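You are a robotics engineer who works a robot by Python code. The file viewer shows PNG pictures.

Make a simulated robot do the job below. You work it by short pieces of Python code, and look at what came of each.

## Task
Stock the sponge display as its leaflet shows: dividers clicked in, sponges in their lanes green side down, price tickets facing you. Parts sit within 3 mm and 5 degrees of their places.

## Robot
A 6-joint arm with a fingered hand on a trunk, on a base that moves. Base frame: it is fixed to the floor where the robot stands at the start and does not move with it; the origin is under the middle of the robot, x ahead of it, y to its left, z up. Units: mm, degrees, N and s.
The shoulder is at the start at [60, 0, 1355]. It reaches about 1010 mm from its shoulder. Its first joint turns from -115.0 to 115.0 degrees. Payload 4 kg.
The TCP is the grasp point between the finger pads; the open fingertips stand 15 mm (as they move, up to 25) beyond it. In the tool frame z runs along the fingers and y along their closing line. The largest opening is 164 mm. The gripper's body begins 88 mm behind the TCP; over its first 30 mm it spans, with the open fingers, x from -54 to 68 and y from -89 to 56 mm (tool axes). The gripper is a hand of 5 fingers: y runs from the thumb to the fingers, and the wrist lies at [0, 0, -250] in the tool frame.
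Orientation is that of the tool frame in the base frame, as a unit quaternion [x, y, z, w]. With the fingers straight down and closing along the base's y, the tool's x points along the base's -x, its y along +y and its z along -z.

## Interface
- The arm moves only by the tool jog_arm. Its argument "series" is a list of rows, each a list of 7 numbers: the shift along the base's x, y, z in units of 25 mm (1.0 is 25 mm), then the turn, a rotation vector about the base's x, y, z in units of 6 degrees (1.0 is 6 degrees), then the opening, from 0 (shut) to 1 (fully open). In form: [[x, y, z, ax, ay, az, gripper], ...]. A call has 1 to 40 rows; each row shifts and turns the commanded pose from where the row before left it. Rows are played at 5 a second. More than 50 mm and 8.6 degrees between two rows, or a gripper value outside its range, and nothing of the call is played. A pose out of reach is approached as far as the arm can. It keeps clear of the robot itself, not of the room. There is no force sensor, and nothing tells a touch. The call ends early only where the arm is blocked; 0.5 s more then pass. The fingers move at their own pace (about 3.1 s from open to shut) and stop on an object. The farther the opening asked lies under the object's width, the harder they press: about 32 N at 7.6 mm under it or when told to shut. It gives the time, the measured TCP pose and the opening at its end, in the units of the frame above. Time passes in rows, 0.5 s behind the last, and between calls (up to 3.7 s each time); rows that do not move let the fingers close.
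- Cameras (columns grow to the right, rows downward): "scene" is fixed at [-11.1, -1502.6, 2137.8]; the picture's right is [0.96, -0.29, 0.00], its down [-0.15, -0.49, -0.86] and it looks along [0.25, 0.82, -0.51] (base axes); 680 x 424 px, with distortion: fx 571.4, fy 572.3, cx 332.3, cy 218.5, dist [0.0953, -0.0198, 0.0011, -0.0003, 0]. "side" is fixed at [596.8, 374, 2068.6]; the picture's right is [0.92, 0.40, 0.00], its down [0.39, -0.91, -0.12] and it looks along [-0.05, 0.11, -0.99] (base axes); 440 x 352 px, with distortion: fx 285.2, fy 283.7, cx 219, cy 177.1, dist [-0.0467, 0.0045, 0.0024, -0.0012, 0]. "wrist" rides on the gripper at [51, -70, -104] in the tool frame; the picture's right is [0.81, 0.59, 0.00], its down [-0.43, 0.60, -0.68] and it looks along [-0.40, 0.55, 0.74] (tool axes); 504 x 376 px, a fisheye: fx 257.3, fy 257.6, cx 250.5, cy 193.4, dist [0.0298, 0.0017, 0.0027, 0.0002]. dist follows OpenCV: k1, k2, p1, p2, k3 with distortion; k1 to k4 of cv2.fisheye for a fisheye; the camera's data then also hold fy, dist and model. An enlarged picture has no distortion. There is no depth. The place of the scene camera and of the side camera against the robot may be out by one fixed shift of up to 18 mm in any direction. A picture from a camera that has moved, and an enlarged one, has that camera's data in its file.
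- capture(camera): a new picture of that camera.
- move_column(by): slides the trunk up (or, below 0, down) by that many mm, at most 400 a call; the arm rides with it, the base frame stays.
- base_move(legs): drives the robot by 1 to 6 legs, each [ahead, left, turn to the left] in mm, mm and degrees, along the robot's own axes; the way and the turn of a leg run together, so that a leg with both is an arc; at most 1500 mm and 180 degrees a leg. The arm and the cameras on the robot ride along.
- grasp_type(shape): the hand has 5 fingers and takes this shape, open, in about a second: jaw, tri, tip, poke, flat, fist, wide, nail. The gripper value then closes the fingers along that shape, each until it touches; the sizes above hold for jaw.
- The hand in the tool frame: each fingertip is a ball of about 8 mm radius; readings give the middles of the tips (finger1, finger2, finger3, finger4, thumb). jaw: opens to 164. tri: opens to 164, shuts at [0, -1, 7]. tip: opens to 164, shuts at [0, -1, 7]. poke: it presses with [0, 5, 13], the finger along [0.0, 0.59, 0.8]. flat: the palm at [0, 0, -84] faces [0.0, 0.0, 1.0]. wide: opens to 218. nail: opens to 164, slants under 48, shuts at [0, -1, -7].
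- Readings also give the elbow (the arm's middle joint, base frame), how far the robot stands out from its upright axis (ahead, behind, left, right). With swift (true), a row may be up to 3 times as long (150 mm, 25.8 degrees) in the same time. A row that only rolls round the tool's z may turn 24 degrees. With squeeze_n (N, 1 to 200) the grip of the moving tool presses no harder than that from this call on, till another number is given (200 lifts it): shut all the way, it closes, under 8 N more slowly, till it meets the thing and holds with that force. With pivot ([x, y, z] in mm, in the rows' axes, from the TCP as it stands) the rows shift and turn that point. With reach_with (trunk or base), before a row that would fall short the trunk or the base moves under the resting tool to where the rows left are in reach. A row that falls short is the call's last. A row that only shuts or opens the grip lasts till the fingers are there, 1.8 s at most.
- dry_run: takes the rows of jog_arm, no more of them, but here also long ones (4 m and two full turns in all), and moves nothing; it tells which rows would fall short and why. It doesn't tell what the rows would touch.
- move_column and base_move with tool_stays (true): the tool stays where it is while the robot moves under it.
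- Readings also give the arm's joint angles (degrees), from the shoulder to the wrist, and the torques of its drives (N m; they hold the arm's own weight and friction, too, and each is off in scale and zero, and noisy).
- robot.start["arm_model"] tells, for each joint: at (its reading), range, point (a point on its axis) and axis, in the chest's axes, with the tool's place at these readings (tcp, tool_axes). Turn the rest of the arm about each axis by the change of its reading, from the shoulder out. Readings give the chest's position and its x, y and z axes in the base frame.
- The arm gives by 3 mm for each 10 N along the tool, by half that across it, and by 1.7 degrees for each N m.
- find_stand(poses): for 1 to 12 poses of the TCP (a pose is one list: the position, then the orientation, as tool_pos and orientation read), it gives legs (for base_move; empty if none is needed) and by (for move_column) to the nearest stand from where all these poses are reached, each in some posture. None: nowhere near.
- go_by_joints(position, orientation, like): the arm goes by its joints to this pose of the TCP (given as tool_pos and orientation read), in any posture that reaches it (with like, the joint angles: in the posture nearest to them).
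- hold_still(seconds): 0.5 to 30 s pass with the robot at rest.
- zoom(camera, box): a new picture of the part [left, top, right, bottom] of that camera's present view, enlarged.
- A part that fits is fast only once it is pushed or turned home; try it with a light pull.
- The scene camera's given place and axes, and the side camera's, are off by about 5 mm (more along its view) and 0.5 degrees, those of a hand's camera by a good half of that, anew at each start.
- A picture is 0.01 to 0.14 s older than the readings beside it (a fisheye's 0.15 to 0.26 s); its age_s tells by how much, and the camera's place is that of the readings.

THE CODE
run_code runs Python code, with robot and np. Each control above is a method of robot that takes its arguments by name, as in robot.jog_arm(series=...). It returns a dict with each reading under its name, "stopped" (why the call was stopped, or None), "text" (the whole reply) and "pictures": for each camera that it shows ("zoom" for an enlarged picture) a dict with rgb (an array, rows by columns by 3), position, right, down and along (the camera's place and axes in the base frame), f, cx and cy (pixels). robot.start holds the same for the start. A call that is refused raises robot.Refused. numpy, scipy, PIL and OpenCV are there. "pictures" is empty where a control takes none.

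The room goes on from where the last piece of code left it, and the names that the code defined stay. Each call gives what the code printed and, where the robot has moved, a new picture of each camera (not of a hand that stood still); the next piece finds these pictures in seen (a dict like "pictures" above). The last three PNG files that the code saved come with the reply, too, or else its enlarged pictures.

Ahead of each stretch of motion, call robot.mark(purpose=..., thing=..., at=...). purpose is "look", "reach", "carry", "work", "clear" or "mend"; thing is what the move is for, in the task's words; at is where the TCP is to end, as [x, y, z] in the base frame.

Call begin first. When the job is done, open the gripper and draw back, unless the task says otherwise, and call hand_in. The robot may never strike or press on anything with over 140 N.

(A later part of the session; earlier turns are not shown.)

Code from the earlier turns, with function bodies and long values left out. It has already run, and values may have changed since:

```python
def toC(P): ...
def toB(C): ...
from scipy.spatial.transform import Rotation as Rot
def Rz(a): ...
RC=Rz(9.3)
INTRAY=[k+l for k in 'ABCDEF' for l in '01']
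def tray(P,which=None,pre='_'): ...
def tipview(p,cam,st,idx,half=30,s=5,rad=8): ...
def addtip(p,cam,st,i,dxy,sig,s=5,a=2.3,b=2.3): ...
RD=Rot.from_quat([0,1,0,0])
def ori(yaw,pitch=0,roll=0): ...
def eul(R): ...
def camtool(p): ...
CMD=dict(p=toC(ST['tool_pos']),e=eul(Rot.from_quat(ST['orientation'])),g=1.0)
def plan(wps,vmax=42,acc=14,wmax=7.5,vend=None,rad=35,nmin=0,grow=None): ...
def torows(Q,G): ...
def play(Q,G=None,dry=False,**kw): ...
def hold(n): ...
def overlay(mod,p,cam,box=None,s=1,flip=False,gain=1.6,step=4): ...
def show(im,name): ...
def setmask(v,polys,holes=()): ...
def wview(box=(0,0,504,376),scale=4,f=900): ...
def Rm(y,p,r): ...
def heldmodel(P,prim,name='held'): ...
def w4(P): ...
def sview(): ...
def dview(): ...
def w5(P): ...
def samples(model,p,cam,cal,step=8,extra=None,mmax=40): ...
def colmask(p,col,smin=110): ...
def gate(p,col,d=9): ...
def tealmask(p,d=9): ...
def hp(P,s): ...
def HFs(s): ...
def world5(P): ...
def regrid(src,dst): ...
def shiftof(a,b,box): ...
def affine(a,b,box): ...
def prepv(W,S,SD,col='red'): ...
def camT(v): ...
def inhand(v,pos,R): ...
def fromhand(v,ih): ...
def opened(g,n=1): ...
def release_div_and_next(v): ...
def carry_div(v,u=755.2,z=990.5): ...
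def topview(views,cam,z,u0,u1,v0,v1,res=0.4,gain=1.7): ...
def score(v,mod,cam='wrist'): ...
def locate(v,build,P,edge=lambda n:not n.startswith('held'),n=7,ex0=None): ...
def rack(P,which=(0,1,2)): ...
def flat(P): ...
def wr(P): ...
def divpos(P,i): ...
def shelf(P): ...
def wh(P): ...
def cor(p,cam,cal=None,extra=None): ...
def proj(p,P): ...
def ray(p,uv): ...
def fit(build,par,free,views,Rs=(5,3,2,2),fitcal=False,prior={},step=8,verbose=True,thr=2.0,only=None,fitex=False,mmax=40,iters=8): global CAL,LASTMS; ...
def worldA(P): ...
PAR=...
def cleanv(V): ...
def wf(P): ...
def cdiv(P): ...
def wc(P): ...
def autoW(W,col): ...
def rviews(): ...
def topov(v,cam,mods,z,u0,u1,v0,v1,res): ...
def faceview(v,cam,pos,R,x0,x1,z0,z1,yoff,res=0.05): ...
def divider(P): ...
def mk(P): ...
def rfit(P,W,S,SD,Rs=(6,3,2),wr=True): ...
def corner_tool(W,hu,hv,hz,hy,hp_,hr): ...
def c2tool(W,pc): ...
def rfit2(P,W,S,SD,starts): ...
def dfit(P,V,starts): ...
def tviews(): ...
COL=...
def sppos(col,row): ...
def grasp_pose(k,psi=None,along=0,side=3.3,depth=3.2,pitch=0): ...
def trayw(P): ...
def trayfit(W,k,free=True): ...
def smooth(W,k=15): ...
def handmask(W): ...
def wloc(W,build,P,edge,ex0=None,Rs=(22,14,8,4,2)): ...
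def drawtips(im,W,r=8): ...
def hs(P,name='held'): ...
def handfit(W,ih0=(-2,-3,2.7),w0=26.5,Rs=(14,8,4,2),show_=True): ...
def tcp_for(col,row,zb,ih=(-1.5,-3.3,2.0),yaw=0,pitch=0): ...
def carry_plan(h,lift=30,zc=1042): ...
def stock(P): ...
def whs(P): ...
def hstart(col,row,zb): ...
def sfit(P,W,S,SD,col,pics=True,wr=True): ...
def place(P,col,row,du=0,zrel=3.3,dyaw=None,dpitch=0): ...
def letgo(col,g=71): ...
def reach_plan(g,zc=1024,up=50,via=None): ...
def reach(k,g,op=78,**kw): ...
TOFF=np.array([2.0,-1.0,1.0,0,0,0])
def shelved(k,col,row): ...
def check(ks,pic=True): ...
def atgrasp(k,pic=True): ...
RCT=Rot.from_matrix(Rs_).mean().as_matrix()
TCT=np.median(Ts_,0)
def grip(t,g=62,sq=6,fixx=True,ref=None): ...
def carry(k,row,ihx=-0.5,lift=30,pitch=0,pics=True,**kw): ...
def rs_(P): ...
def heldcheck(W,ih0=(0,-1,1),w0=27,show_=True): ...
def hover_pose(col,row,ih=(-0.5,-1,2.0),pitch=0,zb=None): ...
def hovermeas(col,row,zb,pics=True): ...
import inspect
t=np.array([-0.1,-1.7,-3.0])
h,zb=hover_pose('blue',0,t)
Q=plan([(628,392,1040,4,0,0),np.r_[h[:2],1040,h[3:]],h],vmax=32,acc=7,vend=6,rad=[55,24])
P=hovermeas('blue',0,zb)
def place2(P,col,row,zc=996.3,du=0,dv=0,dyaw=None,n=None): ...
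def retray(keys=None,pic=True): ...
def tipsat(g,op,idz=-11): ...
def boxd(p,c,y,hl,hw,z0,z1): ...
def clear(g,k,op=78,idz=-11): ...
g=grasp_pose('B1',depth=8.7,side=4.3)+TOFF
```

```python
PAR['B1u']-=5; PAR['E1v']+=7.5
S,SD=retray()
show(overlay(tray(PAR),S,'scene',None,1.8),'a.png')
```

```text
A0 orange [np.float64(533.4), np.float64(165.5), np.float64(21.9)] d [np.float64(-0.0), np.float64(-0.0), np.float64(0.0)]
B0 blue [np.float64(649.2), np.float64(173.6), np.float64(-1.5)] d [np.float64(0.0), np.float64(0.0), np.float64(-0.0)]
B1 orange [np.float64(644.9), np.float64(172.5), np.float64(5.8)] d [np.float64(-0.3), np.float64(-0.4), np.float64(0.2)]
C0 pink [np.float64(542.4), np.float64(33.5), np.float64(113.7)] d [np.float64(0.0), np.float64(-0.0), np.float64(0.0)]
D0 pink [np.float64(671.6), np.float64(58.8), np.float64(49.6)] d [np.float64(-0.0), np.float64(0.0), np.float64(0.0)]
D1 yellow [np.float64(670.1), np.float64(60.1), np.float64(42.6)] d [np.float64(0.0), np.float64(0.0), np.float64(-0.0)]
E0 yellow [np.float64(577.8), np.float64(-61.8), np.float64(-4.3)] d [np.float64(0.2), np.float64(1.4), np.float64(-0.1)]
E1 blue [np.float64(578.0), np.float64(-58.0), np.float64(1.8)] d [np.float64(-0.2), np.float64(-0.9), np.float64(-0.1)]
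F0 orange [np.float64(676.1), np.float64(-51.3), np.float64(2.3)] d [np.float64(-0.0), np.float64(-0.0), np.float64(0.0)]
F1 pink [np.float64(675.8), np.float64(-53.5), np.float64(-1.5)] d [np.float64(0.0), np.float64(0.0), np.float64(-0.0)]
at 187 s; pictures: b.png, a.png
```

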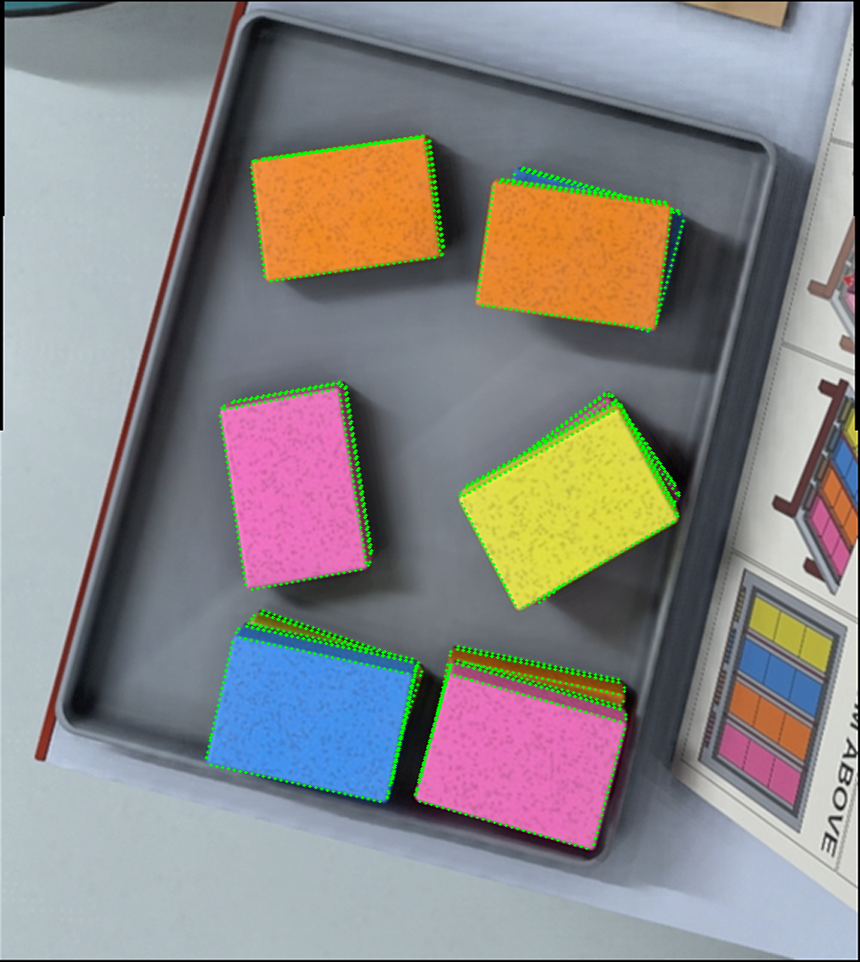

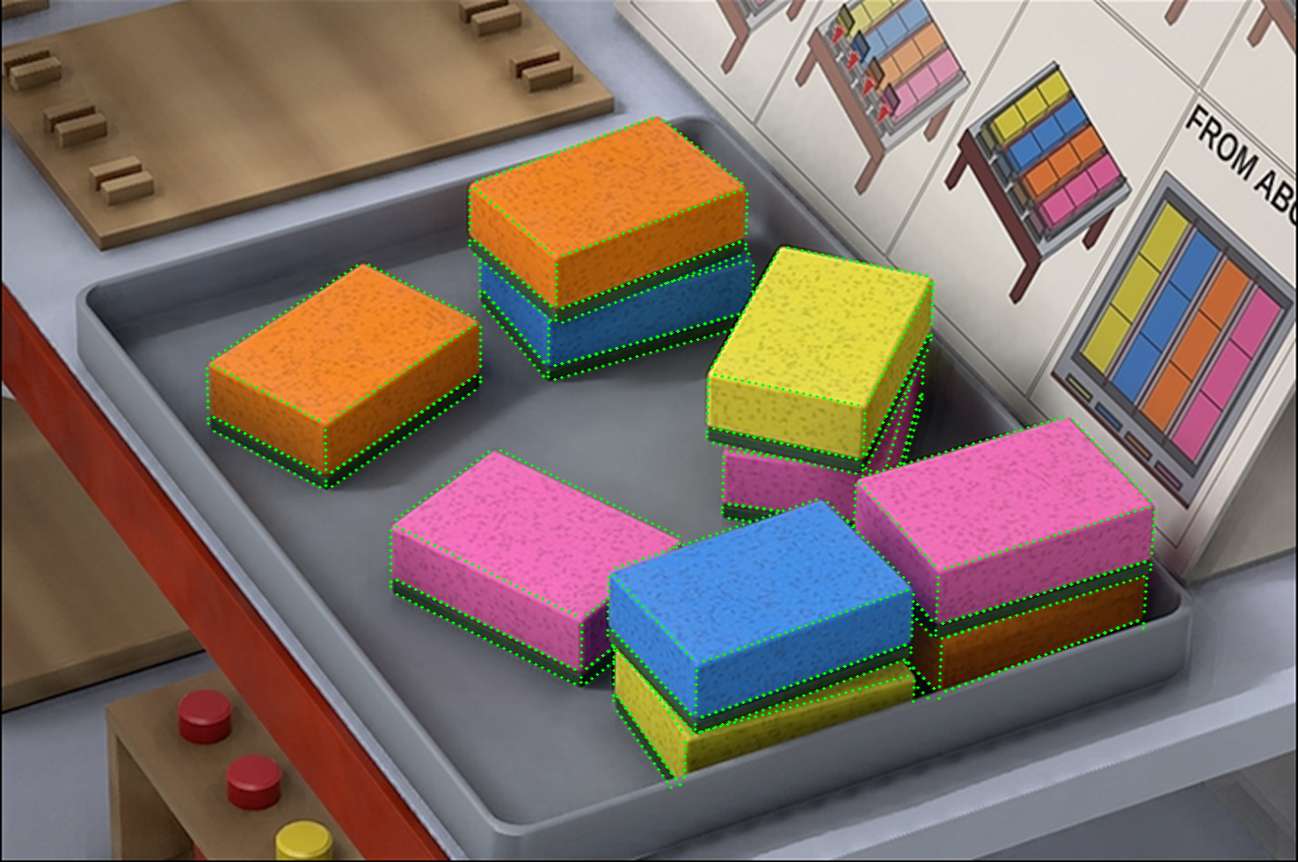

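```python
def reach(k,g,op=78,**kw):
    Q=reach_plan(g,**kw); Q=np.vstack([Q[:-1],Q[-1]+(Q[-2]-Q[-1])*.15,Q[-1]]); G=np.full(len(Q),op/164); G[:2]=CMD['g']
    robot.mark(purpose='reach',thing=COL[k]+' sponge',at=toB(g[:3]).tolist()); return play(Q,G)
g=grasp_pose('B1',depth=8.7,side=4.0)+TOFF; print(g); clear(g,'B1')
print(np.round(reach_plan(g),0))
r=reach('B1',g)
W,t=atgrasp('B1')
```

```text
[646.5 175.5 863.7   5.8   0.    0. ]
   thumb [649. 130. 856.] [('B1', np.float64(6.4)), ('B0', np.float64(17.4)), ('D1', np.float64(28.8))]
   f+ [613. 212. 856.] [('B1', np.float64(5.5)), ('B0', np.float64(13.9)), ('wv+', np.float64(26.4))]
   f- [668. 217. 856.] [('B1', np.float64(5.5)), ('B0', np.float64(17.5)), ('wv+', np.float64(22.6))]
   idle+ [537. 129. 874.] [('A0', np.float64(30.3)), ('C0', np.float64(53.3)), ('B1', np.float64(62.7))]
   idle- [760. 152. 874.] [('leaflet', np.float64(20.5)), ('wu+', np.float64(42.5)), ('B1', np.float64(62.7))]
[[ 668.  704. 1005.   -0.    0.    0.]
 [ 667.  696. 1022.    0.    0.    0.]
 [ 666.  665. 1024.    0.    0.    0.]
 [ 665.  625. 1024.    1.    0.    0.]
 [ 663.  584. 1024.    1.    0.    0.]
 [ 661.  543. 1024.    2.    0.    0.]
 [ 660.  503. 1024.    2.    0.    0.]
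 [ 658.  462. 1022.    3.    0.    0.]
 [ 656.  422. 1016.    3.    0.    0.]
 [ 655.  383. 1007.    4.    0.    0.]
 [ 653.  344.  994.    4.    0.    0.]
 [ 652.  307.  978.    4.    0.    0.]
 [ 650.  270.  960.    5.    0.    0.]
 [ 649.  236.  943.    5.    0.    0.]
 [ 648.  207.  929.    5.    0.    0.]
 [ 647.  185.  913.    6.    0.    0.]
 [ 646.  176.  894.    6.    0.    0.]
 [ 646.  176.  878.    6.    0.    0.]
 [ 646.  176.  868.    6.    0.    0.]
 [ 646.  176.  864.    6.    0.    0.]]
t 191.6 stop None C [645.8 173.3 864.3] rot(cart zyx) [5.63, 0.08, 0.24] open 78.0
 tips [[111.9, -36.6, -10.6], [27.8, 38.5, 6.1], [-27.3, 38.4, 5.9], [-108.3, -34.5, -8.2], [0.0, -46.3, 7.2]]
 j [23.2, 49.1, 0.0, 96.5, 0.3, 34.3, -128.1] tq [0.13, -26.02, 0.35, -7.71, -0.02, -0.18, -0.32] chest [41.2, 490.3, 1225.4]
 rows 21 cmd [646.5 175.5 863.7] [5.83, 0.0, 0.0] meas-cmd [-0.7 -2.2  0.6]
cost 97.1 n [771] med px [0.65]

ex [array([-3.09, -1.06, -0.05,  0.39,  0.21,  0.39])]
sponge top centre in tool [ 2.   1.8 -1.8]
at 192 s; pictures: scene, wrist, side, c.png
```

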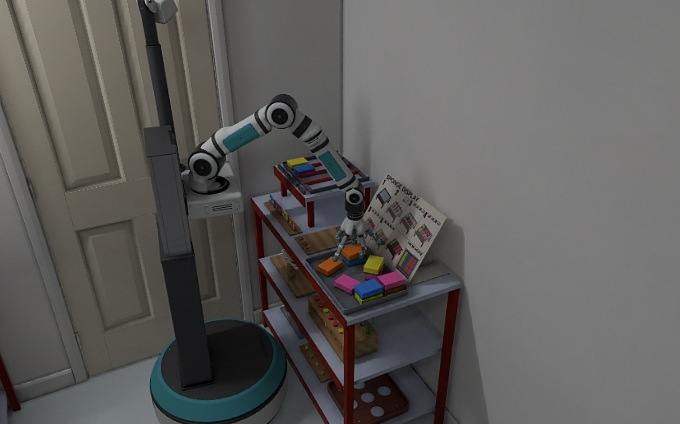

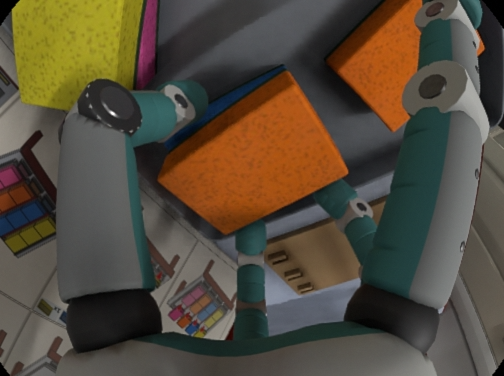

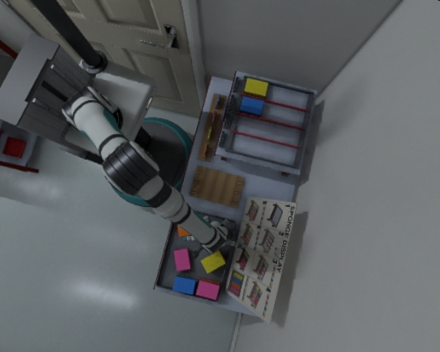

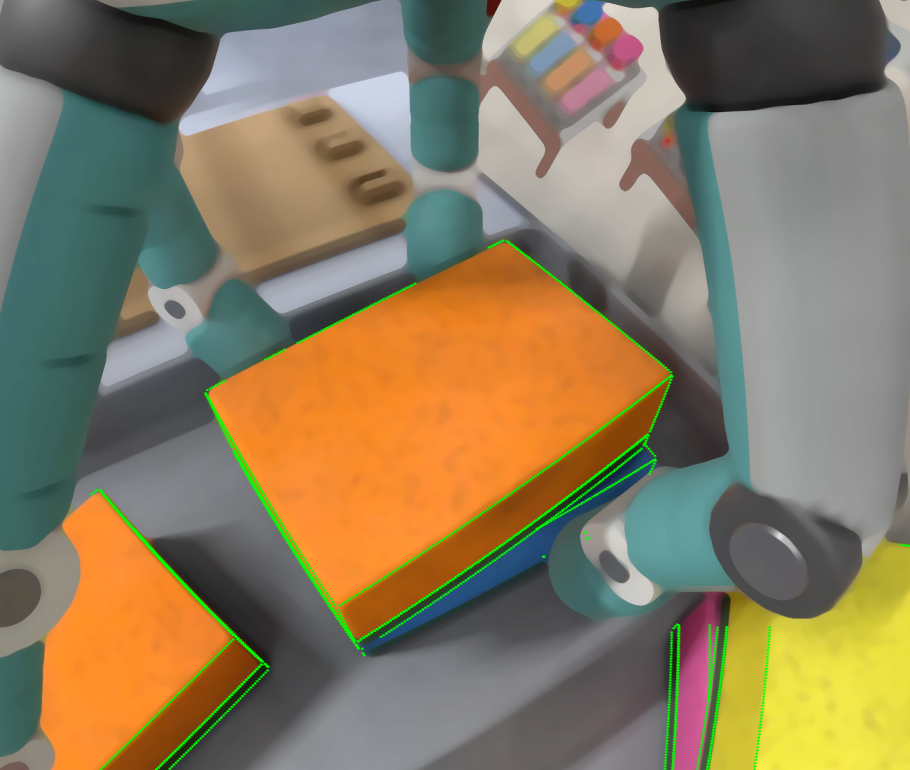

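```python
DREF=np.array([-0.3,-2.4,-3.0])
robot.mark(purpose='reach',thing='orange sponge',at=toB(CMD['p']).tolist())
t1=grip(t,g=56,sq=6,ref=DREF)
W=smooth(wview()); t2=heldcheck(W,t1)
```

```text
t 193.3 stop None C [644.2 176.5 861.8] rot(cart zyx) [5.63, 0.08, 0.24] open 62.1
 tips [[103.3, -33.8, -1.4], [21.5, 30.2, 6.4], [-22.8, 29.4, 6.0], [-102.1, -33.3, -1.4], [-0.1, -36.6, 5.9]]
 j [23.0, 48.9, 0.0, 97.4, 0.3, 33.7, -127.9] tq [0.31, -25.8, 0.3, -7.69, 0.08, -0.09, -0.37] chest [41.2, 490.3, 1225.4]
 rows 2 cmd [643.7 179.5 862.5] [5.83, 0.0, 0.0] meas-cmd [ 0.5 -3.  -0.7]
in hand: top centre [-0.1, -0.5, -5.1] yaw 0.5 width 52.9
at 193 s; pictures: scene, wrist, side, c.png
```

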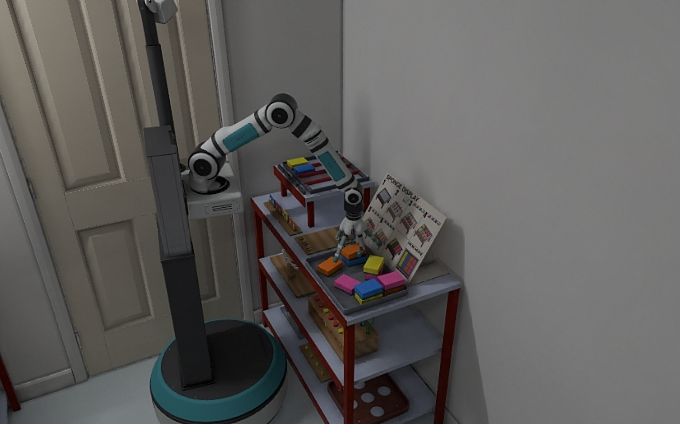

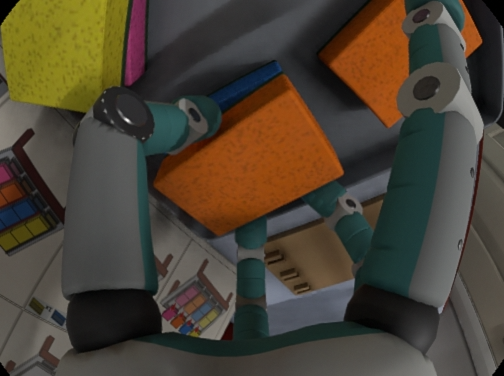

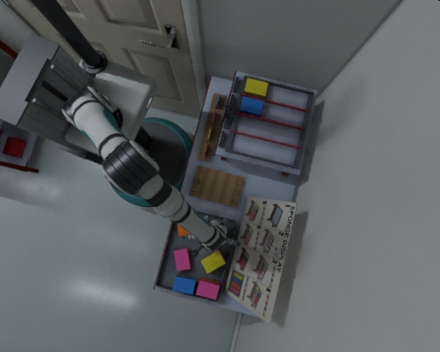

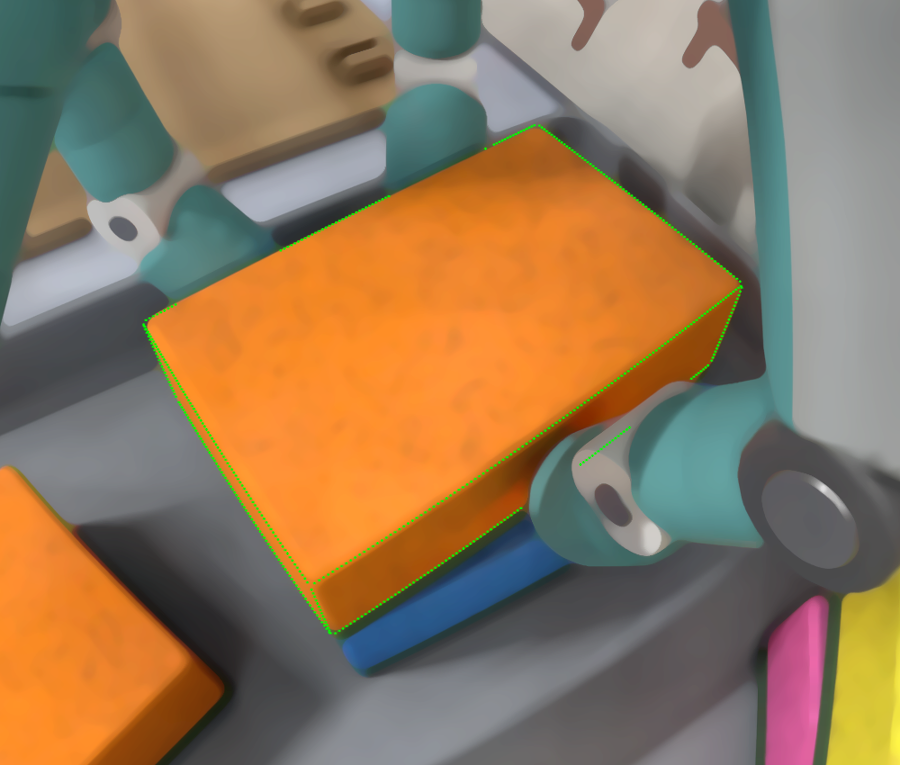

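```python
def carry2(k,row,t,lift=40,pitch=0,zc=1040,pics=True,zb=None,dry=False,du=0):
    col=COL[k]; h,zb=hover_pose(col,row,t,pitch,zb); h[0]+=du
    p,e=CMD['p'],CMD['e']; f=lambda s:e+(h[3:]-e)*s
    vm=min(400,max(p[1]+150,330)); s=(vm-p[1])/(h[1]-p[1]); um=min(p[0]+(h[0]-p[0])*s,735)
    w=[np.r_[p+[0,0,lift],e],np.r_[um,vm,zc-4,f(min(1,s*1.25))],np.r_[h[0],h[1],zc,h[3:]],h]
    Q=plan(w,vmax=36,acc=7,vend=6,rad=[28,110,24])
    Q=np.vstack([np.r_[p+[0,0,1.2],e],Q[:-1],Q[-1]+(Q[-2]-Q[-1])*.15,Q[-1]])
    if dry: print(np.round(Q)); return play(Q,dry=True)
    robot.mark(purpose='carry',thing=col+' sponge',at=toB(h[:3]).tolist()); r=play(Q)
    return hovermeas(col,row,zb,pics)
carry2('B1',0,t2,dry=True,zb=17)
P=carry2('B1',0,t2+[0,-.8,.5],zb=17)
```

```text
[[ 644.  179.  864.    6.    0.    0.]
 [ 644.  179.  868.    6.    0.    0.]
 [ 644.  179.  880.    6.    0.    0.]
 [ 644.  183.  898.    6.    0.    0.]
 [ 645.  198.  919.    6.    0.    0.]
 [ 646.  222.  940.    5.    0.    0.]
 [ 647.  248.  963.    5.    0.    0.]
 [ 649.  275.  986.    4.    0.    0.]
 [ 651.  305. 1004.    4.    0.    0.]
 [ 652.  337. 1019.    3.    0.    0.]
 [ 654.  370. 1029.    3.    0.    0.]
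 [ 656.  405. 1035.    3.    0.    0.]
 [ 658.  440. 1037.    2.    0.    0.]
 [ 660.  475. 1038.    2.    0.    0.]
 [ 662.  510. 1038.    1.    0.    0.]
 [ 664.  545. 1039.    1.    0.    0.]
 [ 665.  578. 1039.    1.    0.    0.]
 [ 667.  605. 1040.    0.    0.    0.]
 [ 668.  623. 1031.    0.    0.    0.]
 [ 668.  625. 1016.    0.    0.    0.]
 [ 668.  625. 1006.    0.    0.    0.]
 [ 668.  625. 1003.    0.    0.    0.]
 [ 668.  625. 1003.    0.    0.    0.]]
23 every row is in reach
fingertips at the last pose, as now bent (base frame): [[463.0, 672.0, 1004.0], [533.0, 749.0, 996.0], [576.0, 756.0, 996.0], [665.0, 707.0, 1004.0], [565.0, 686.0, 996.0]]
t 198.8 stop None C [ 668.6  623.8 1002.7] rot(cart zyx) [0.22, -0.24, 0.1] open 51.7
 tips [[109.8, -35.9, -7.3], [19.9, 27.9, 6.6], [-19.9, 28.3, 6.6], [-111.2, -35.2, -8.8], [-0.3, -34.7, 6.0]]
 j [-26.4, 28.5, 0.0, 107.3, 0.2, 44.0, -73.0] tq [0.38, -21.3, 0.12, -8.88, 0.15, -0.14, -0.37] chest [40.6, 492.7, 1225.7]
 rows 23 cmd [ 668.   626.  1003.1] [0.15, 0.0, 0.0] meas-cmd [ 0.6 -2.3 -0.4]
cost 23.8 n [140, 116] med px [0.24, 0.26]
hu_=669.54(0.23), hv_=623.83(0.31), hz_=1007.07(0.28), hy_=0.35(0.30), hp_=-0.59(0.37), hr_=-0.03(0.53), hW=26.03(0.21)
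cost 78.2 n [711] med px [0.78]

ex [array([ 1.3 ,  0.53,  0.04, -0.  , -0.05, -0.1 ])]
cost 186.3 n [1471, 135, 115] med px [0.63, 0.26, 0.74]
hu_=668.70(0.06), hv_=622.50(0.14), hz_=1007.78(0.11), hy_=0.29(0.09), hp_=-0.85(0.11), hr_=0.25(0.28), hW=25.53(0.06)
ex [array([ 1.57,  0.66,  0.19,  0.03, -0.1 , -0.12])]
target [669.4 624.2 961.3]
in hand: top centre [0.6, -2.7, -5.4] yaw -1.8 width 51.4
at 199 s; pictures: scene, wrist, side, a.png, c.png
```

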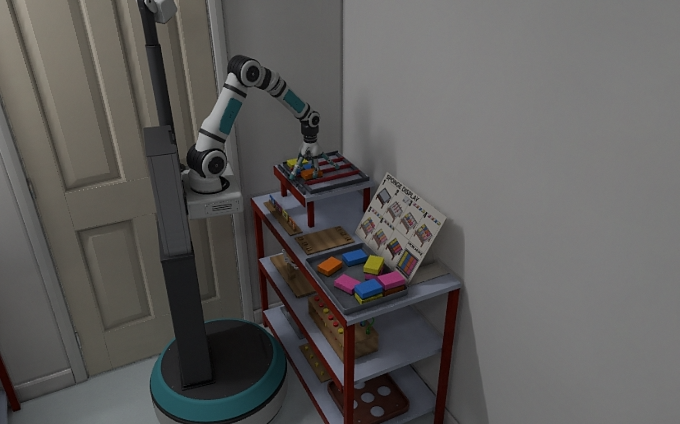

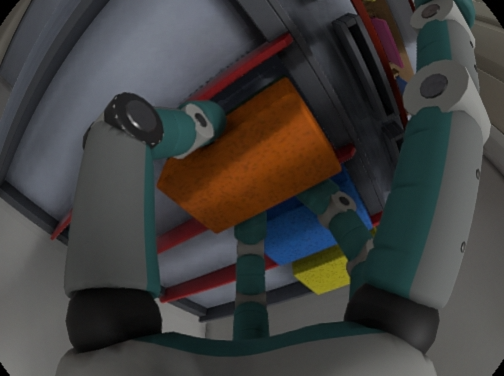

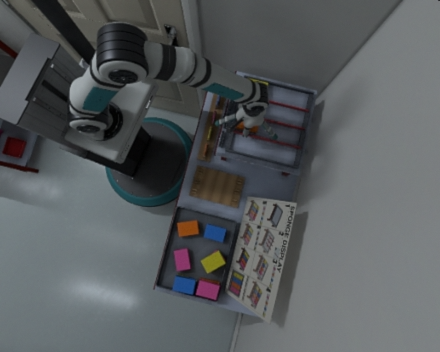

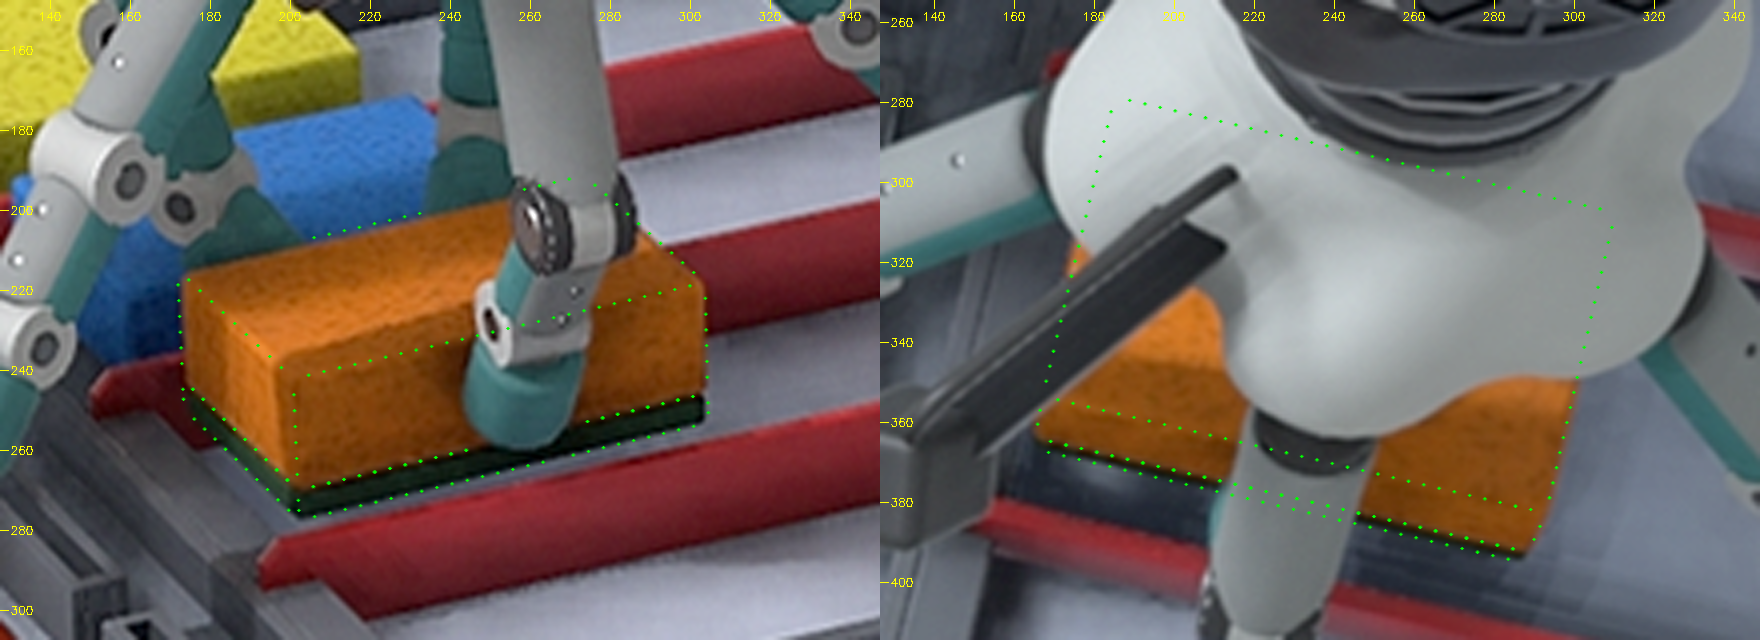

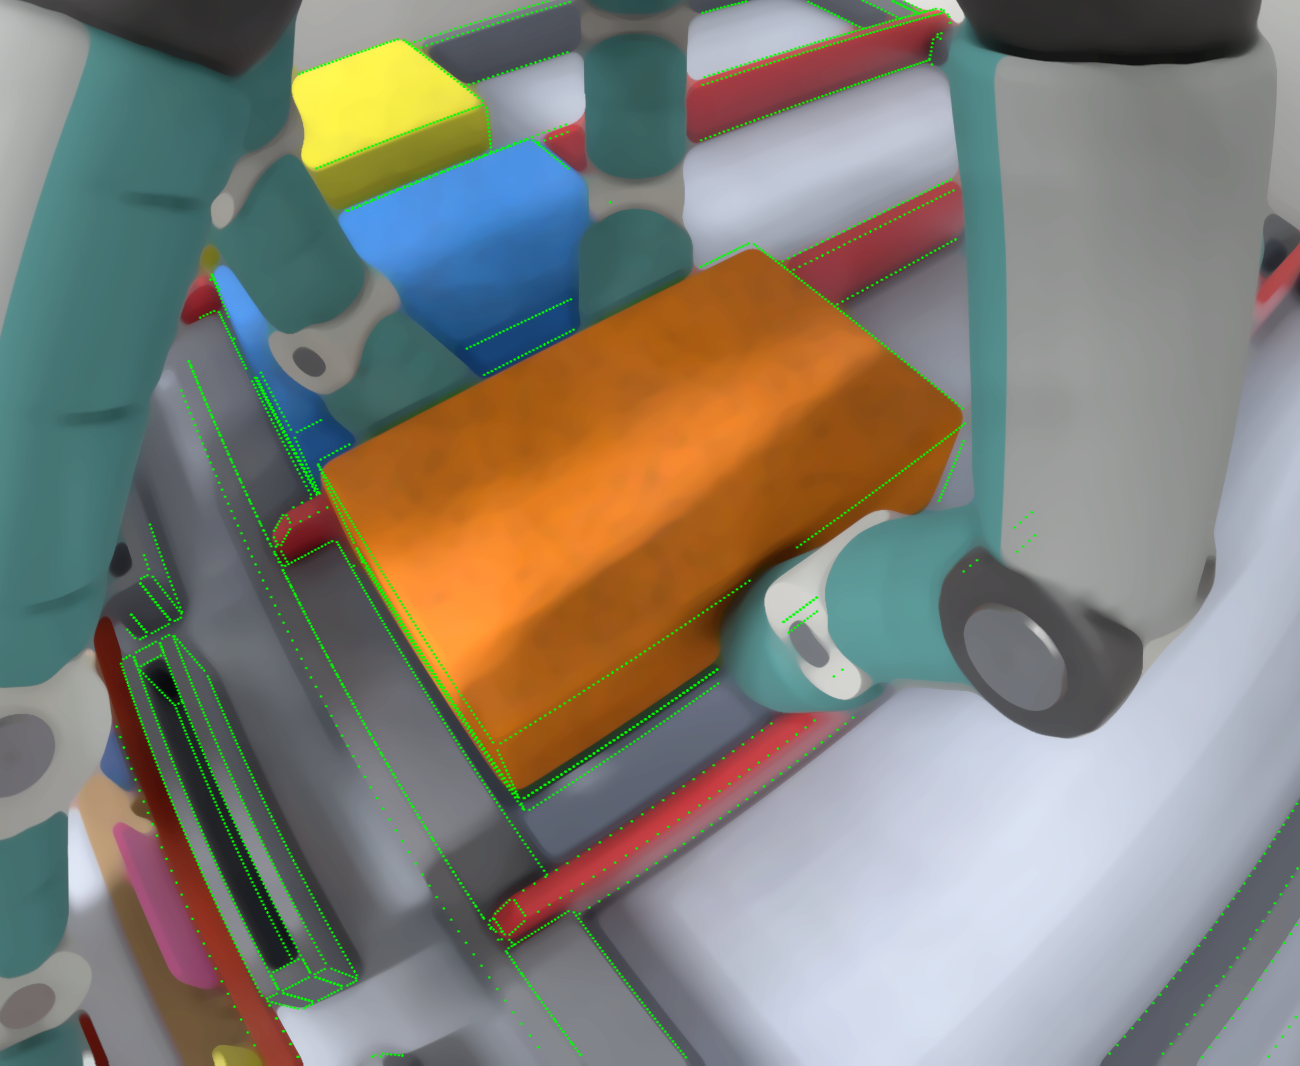

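```python
r=place2(P,'orange',0,du=0.3,dv=0.5,zc=996.0)
r=letgo('orange')
shelved('B1','orange',0)
S,SD=check(['B1','A1'])
g=grasp_pose('F1',depth=8.2,side=4.0)+TOFF; print(g); clear(g,'F1')
```

```text
correction [ 0.   0.8 -7.1] -0.52 drop 9.7
t 199.7 stop None C [668.1 624.2 996.8] rot(cart zyx) [-0.47, 0.0, 0.0] open 51.7
 tips [[109.8, -35.9, -7.3], [19.9, 27.9, 6.6], [-19.9, 28.3, 6.6], [-111.2, -35.2, -8.8], [-0.3, -34.7, 6.0]]
 j [-26.6, 29.3, 0.0, 107.2, 0.2, 43.4, -72.2] tq [-0.14, -21.51, -0.14, -9.36, 0.01, -0.06, -0.3] chest [40.6, 492.7, 1225.7]
 rows 3 cmd [668.  626.9 996. ] [-0.37, 0.0, 0.0] meas-cmd [ 0.1 -2.6  0.8]
t 201.3 stop None C [668.  624.3 996.9] rot(cart zyx) [-0.47, 0.0, 0.0] open 69.8
 tips [[113.0, -36.7, -11.6], [25.2, 34.6, 7.5], [-25.7, 35.1, 7.3], [-111.2, -35.2, -8.8], [1.3, -43.8, 7.2]]
 j [-26.6, 29.3, 0.0, 107.2, 0.2, 43.4, -72.3] tq [0.37, -21.52, 0.17, -9.11, 0.06, -0.07, -0.4] chest [40.6, 492.7, 1225.7]
 rows 1 cmd [668.  626.9 996. ] [-0.37, 0.0, 0.0] meas-cmd [-0.  -2.6  0.9]
B1 ('orange', 0) du 0.4 dv -0.0 dyaw -0.2
A1 ('blue', 0) du -0.3 dv -0.3 dyaw 0.3
[677.9 -50.5 864.2  -1.5   0.    0. ]
   thumb [675. -97. 857.] [('F1', np.float64(6.4)), ('wv-', np.float64(17.8)), ('F0', np.float64(18.5))]
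   f+ [649. -11. 857.] [('F1', np.float64(5.5)), ('D1', np.float64(15.3)), ('F0', np.float64(16.5))]
   f- [705. -12. 857.] [('F1', np.float64(5.5)), ('F0', np.float64(14.8)), ('wu+', np.float64(25.3))]
   idle+ [563. -83. 874.] [('E1', np.float64(1.3)), ('E0', np.float64(30.3)), ('wv-', np.float64(39.3))]
   idle- [787. -88. 874.] [('leaflet', np.float64(20.9)), ('wu+', np.float64(62.0)), ('F1', np.float64(62.7))]
at 201 s; pictures: scene, wrist, side, b.png
```

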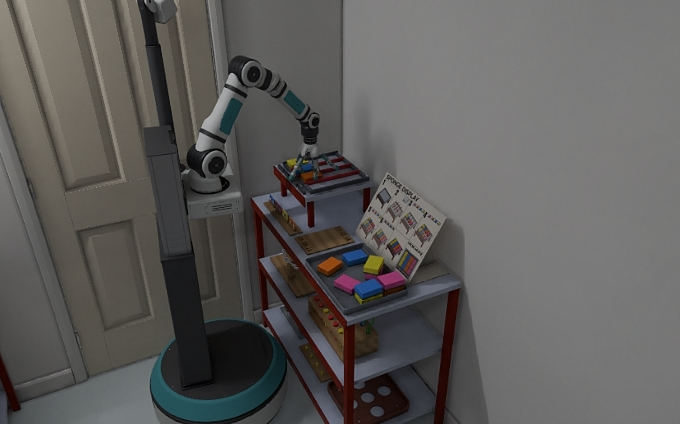

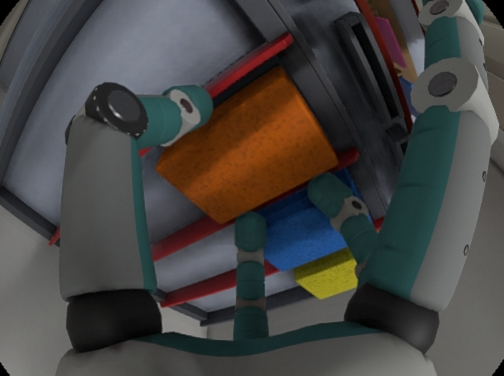

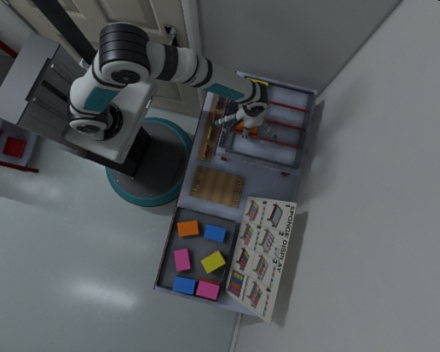

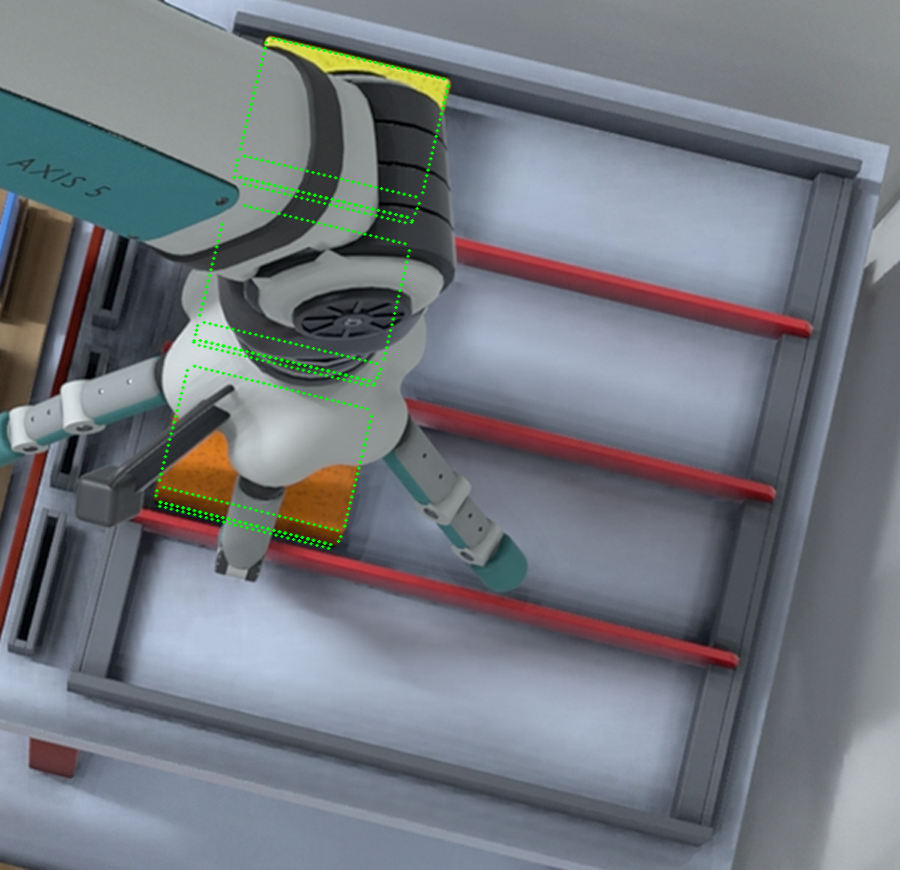

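```python
def heldcheck(W,ih0=(0,-1,-3),w0=26.5,show_=True):
    """in-hand pose from the outline, through the fixed camera mount; the sponge is taken as level"""
    W['mask']=handmask(W); W['edge']=lambda n:n=='held'; W.pop('ex',None); W.pop('gate',None)
    Rq,pq=camT(W); Rt=Rq@RCT.T; pt=pq-Rt@TCT; Rh=RC.T@Rt@RD.inv().as_matrix()
    P=dict(PAR); P.update(zip(HFs('_'),np.r_[toC(pt+Rt@np.array(ih0,float)),Rot.from_matrix(Rh).as_euler('ZYX',degrees=True)[0],0,0])); P['hW']=w0
    P=fit(hs,P,['hu_','hv_','hz_','hy_','hW'],[(W,'wrist')],Rs=(16,10,5,3,2),verbose=False,step=8,prior={'hW':2,'hz_':3})
    pos,Rs_=hp(P,'_'); t=Rt.T@(toB(np.array(pos))-pt)
    print('in hand: top centre',np.round(t,1).tolist(),'yaw %.1f'%Rot.from_matrix(Rh.T@Rs_).as_euler('ZYX',degrees=True)[0],'width %.1f'%(2*P['hW']))
    if show_: show(overlay(hs(P),W,'wrist',(400,350,1400,1200),.9,True),'c.png')
    return t
def clear2(g,k):
    clear(g,k); g0=np.array(g,float)-TOFF
    T=np.array([[103,-33.8,-1.4],[-102,-33.3,-1.4]]); 
    for p in g0[:3]+(T*[-1,1,-1])@Rm(*g0[3:]).T:
        ds={j:boxd(p,(PAR[j+'u'],PAR[j+'v']),PAR[j+'y'],PAR['sL'],PAR['sW'],PAR['sz']+29*int(j[1]),PAR['sz']+29*(int(j[1])+1))-8 for j in INTRAY}
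        print('   crept',np.round(p),[(a,round(float(b),1)) for a,b in sorted(ds.items(),key=lambda x:x[1])[:2]])
np.set_printoptions(legacy='1.25') if np.__version__>='2' else None
g=grasp_pose('F1',depth=8.2,side=5.5,pitch=5)+TOFF+[-1,0,0,2,0,0]; print(g); clear2(g,'F1')
Q=reach_plan(g,up=60); print(np.round(Q)); play(Q,dry=True)
```

```text
[676.9 -49.  864.2   0.5   5.    0. ]
   thumb [675. -95. 857.] [('F1', 5.0), ('F0', 17.7), ('wv-', 18.3)]
   f+ [646. -10. 859.] [('F1', 6.0), ('D1', 16.1), ('F0', 18.9)]
   f- [702. -10. 854.] [('F1', 7.9), ('F0', 13.9), ('wu+', 25.7)]
   idle+ [565. -85. 884.] [('E1', 11.0), ('E0', 40.0), ('wv-', 47.3)]
   idle- [788. -83. 864.] [('leaflet', 15.1), ('wu+', 57.3), ('wv-', 60.6)]
   crept [573. -83. 874.] [('E1', 0.6), ('E0', 29.6)]
   crept [777. -80. 856.] [('F1', 51.9), ('F0', 53.1)]
[[ 668.  627. 1005.   -0.    0.    0.]
 [ 668.  618. 1022.   -0.    0.    0.]
 [ 669.  585. 1024.   -0.    0.    0.]
 [ 669.  544. 1024.   -0.    1.    0.]
 [ 670.  502. 1024.   -0.    1.    0.]
 [ 670.  461. 1023.   -0.    1.    0.]
 [ 671.  419. 1020.   -0.    2.    0.]
 [ 671.  378. 1015.   -0.    2.    0.]
 [ 672.  337. 1009.   -0.    2.    0.]
 [ 672.  297. 1001.    0.    2.    0.]
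 [ 673.  256.  992.    0.    3.    0.]
 [ 673.  216.  983.    0.    3.    0.]
 [ 674.  175.  974.    0.    3.    0.]
 [ 674.  135.  965.    0.    4.    0.]
 [ 675.   94.  956.    0.    4.    0.]
 [ 676.   54.  947.    0.    4.    0.]
 [ 676.   15.  938.    0.    5.    0.]
 [ 677.  -18.  931.    0.    5.    0.]
 [ 677.  -42.  917.    0.    5.    0.]
 [ 677.  -49.  896.    0.    5.    0.]
 [ 677.  -49.  879.    0.    5.    0.]
 [ 677.  -49.  869.    0.    5.    0.]
 [ 677.  -49.  864.    0.    5.    0.]]
23 every row is in reach
fingertips at the last pose, as now bent (base frame): [[573.0, 3.0, 885.0], [646.0, 89.0, 859.0], [695.0, 97.0, 855.0], [793.0, 42.0, 863.0], [684.0, 15.0, 857.0]]
at 201 s; pictures: scene, wrist, side
```

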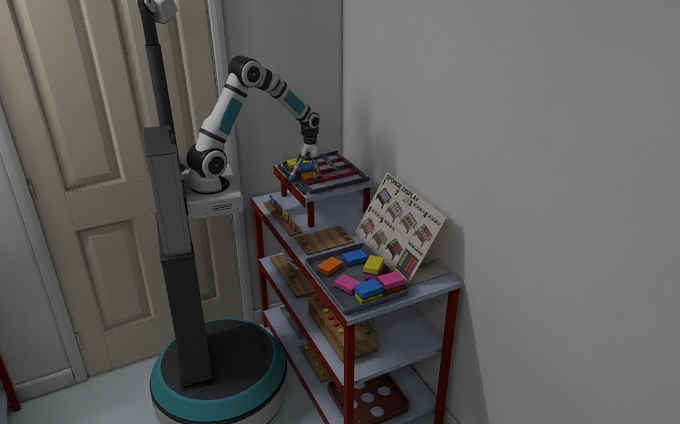

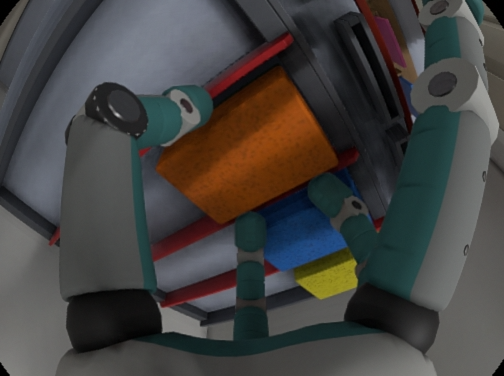

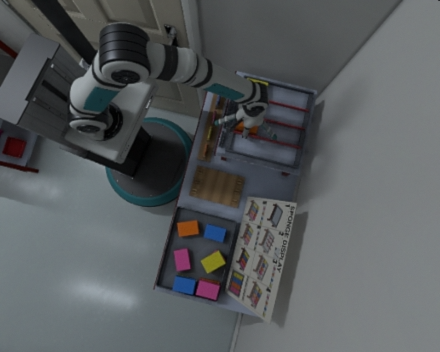

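```python
g[1]=-47.5; g[0]=676.2
r=reach('F1',g,op=80,up=60)
W,t=atgrasp('F1')
```

```text
t 207.3 stop None C [676.3 -49.1 863.9] rot(cart zyx) [0.34, 5.06, -0.03] open 78.8
 tips [[113.0, -36.7, -11.6], [28.5, 38.8, 6.4], [-28.2, 39.2, 7.0], [-113.0, -37.0, -11.5], [-0.2, -48.0, 7.4]]
 j [35.8, 77.9, 0.0, 38.8, -3.9, 66.8, -133.5] tq [0.38, -32.36, 0.0, -11.14, -0.06, 0.09, -0.37] chest [41.5, 489.7, 1225.2]
 rows 24 cmd [676.2 -47.5 864.2] [0.48, 5.0, 0.0] meas-cmd [ 0.1 -1.6 -0.3]
cost 138.6 n [903] med px [0.9]

ex [array([ 0.5 , -0.34, -0.48,  0.3 ,  0.24,  0.31])]
sponge top centre in tool [-0.5 -3.8 -1.3]
at 207 s; pictures: scene, wrist, side, c.png
```

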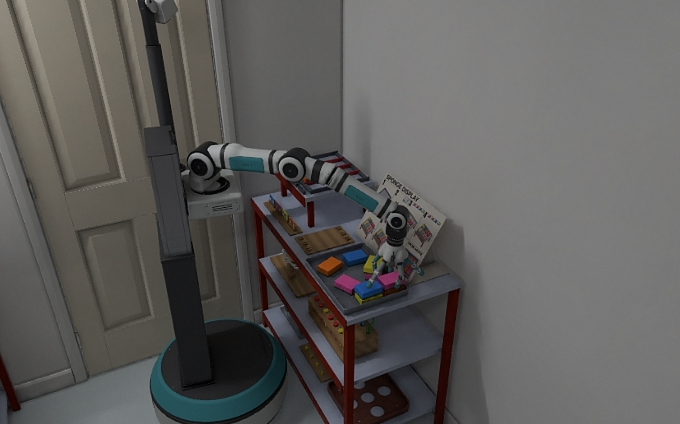

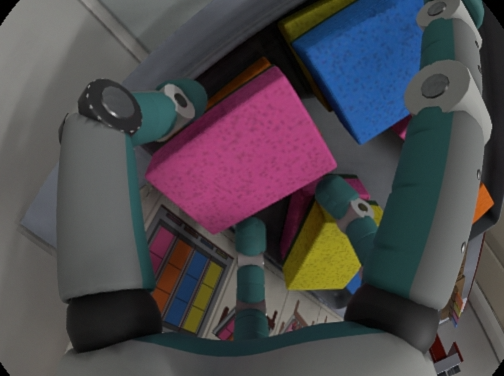

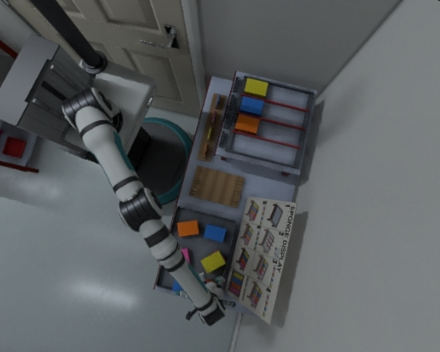

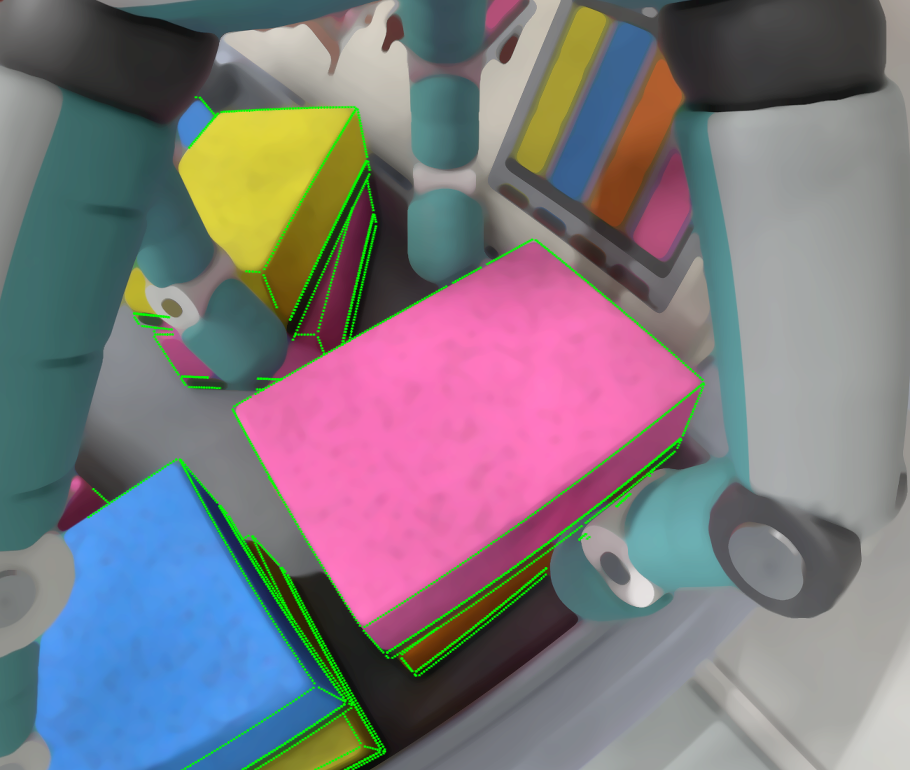

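```python
t1=grip(t,g=56,sq=6,ref=np.array([-0.5,-3.4,-2.4]))
W=smooth(wview()); t2=heldcheck(W,t1)
```

```text
t 209.0 stop None C [677.2 -49.3 862.9] rot(cart zyx) [0.34, 5.06, -0.03] open 61.8
 tips [[105.5, -34.5, -5.5], [23.4, 31.0, 5.8], [-21.7, 30.2, 5.6], [-106.6, -34.7, -5.2], [0.2, -35.3, 6.4]]
 j [35.8, 78.1, 0.0, 38.4, -3.9, 67.0, -133.5] tq [0.21, -32.59, 0.17, -10.61, -0.03, -0.04, -0.39] chest [41.5, 489.6, 1225.3]
 rows 2 cmd [676.1 -47.9 863.1] [0.48, 5.0, 0.0] meas-cmd [ 1.1 -1.4 -0.2]
in hand: top centre [-1.0, -0.7, -4.0] yaw -1.0 width 52.9
at 209 s; pictures: scene, wrist, side, c.png
```

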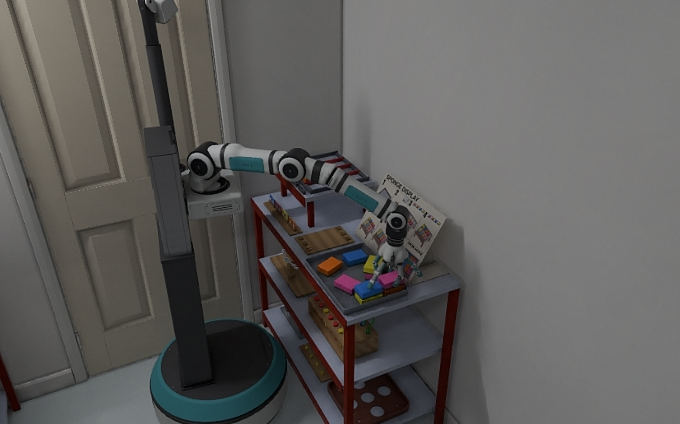

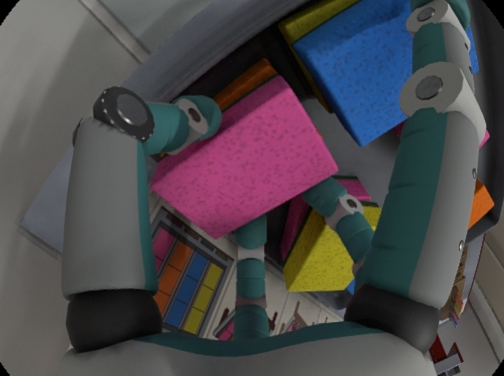

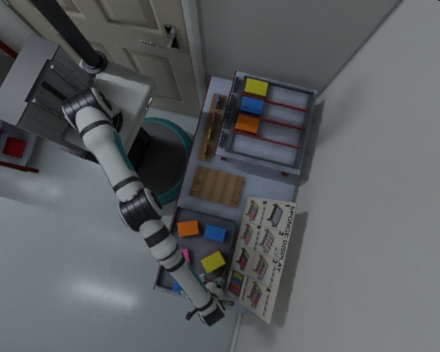

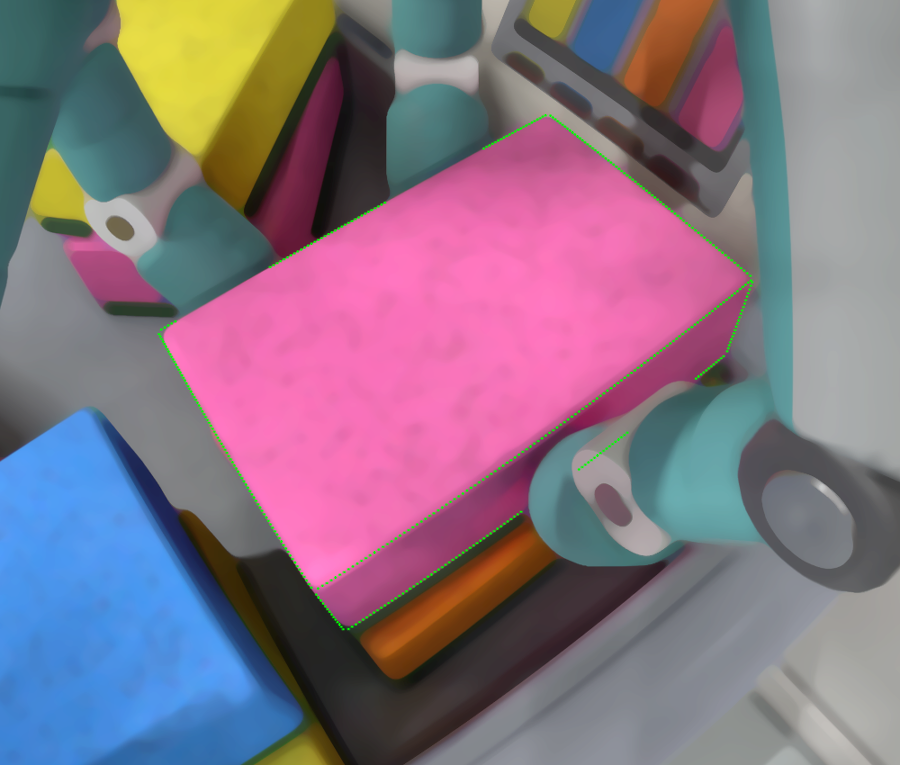

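```python
P=carry2('F1',0,t2+[0,-.8,0],zb=17.5,pitch=5,lift=65)
```

```text
t 215.1 stop None C [ 667.1  546.1 1004.6] rot(cart zyx) [-0.12, 4.95, -0.06] open 53.0
 tips [[110.6, -36.3, -8.7], [20.7, 29.6, 6.7], [-20.5, 28.6, 7.3], [-111.3, -36.0, -9.0], [-0.8, -33.8, 6.4]]
 j [-17.6, 28.8, 0.0, 106.7, 1.1, 49.4, -82.1] tq [0.41, -22.11, 0.07, -8.63, 0.11, -0.03, -0.35] chest [40.9, 492.6, 1225.5]
 rows 27 cmd [ 666.8  547.7 1004.2] [0.15, 5.0, 0.0] meas-cmd [ 0.3 -1.7  0.4]
cost 46.2 n [127, 191] med px [0.35, 0.36]
hu_=668.83(0.16), hv_=545.02(0.25), hz_=1007.78(0.27), hy_=-0.86(0.28), hp_=1.18(0.40), hr_=-0.13(0.44), hW=25.80(0.17)
cost 82.8 n [648] med px [0.76]

ex [array([ 0.58,  0.41,  0.15, -0.1 , -0.01, -0.14])]
cost 181.9 n [1404, 127, 187] med px [0.5, 0.54, 0.63]
hu_=668.91(0.06), hv_=545.68(0.11), hz_=1007.81(0.13), hy_=-0.92(0.07), hp_=1.08(0.09), hr_=1.19(0.20), hW=26.49(0.05)
ex [array([ 0.34,  1.21, -0.3 ,  0.06, -0.01, -0.19])]
target [669.2 545.7 961.3]
in hand: top centre [-1.4, -0.6, -1.5] yaw -0.9 width 53.6
at 215 s; pictures: scene, wrist, side, a.png, c.png
```

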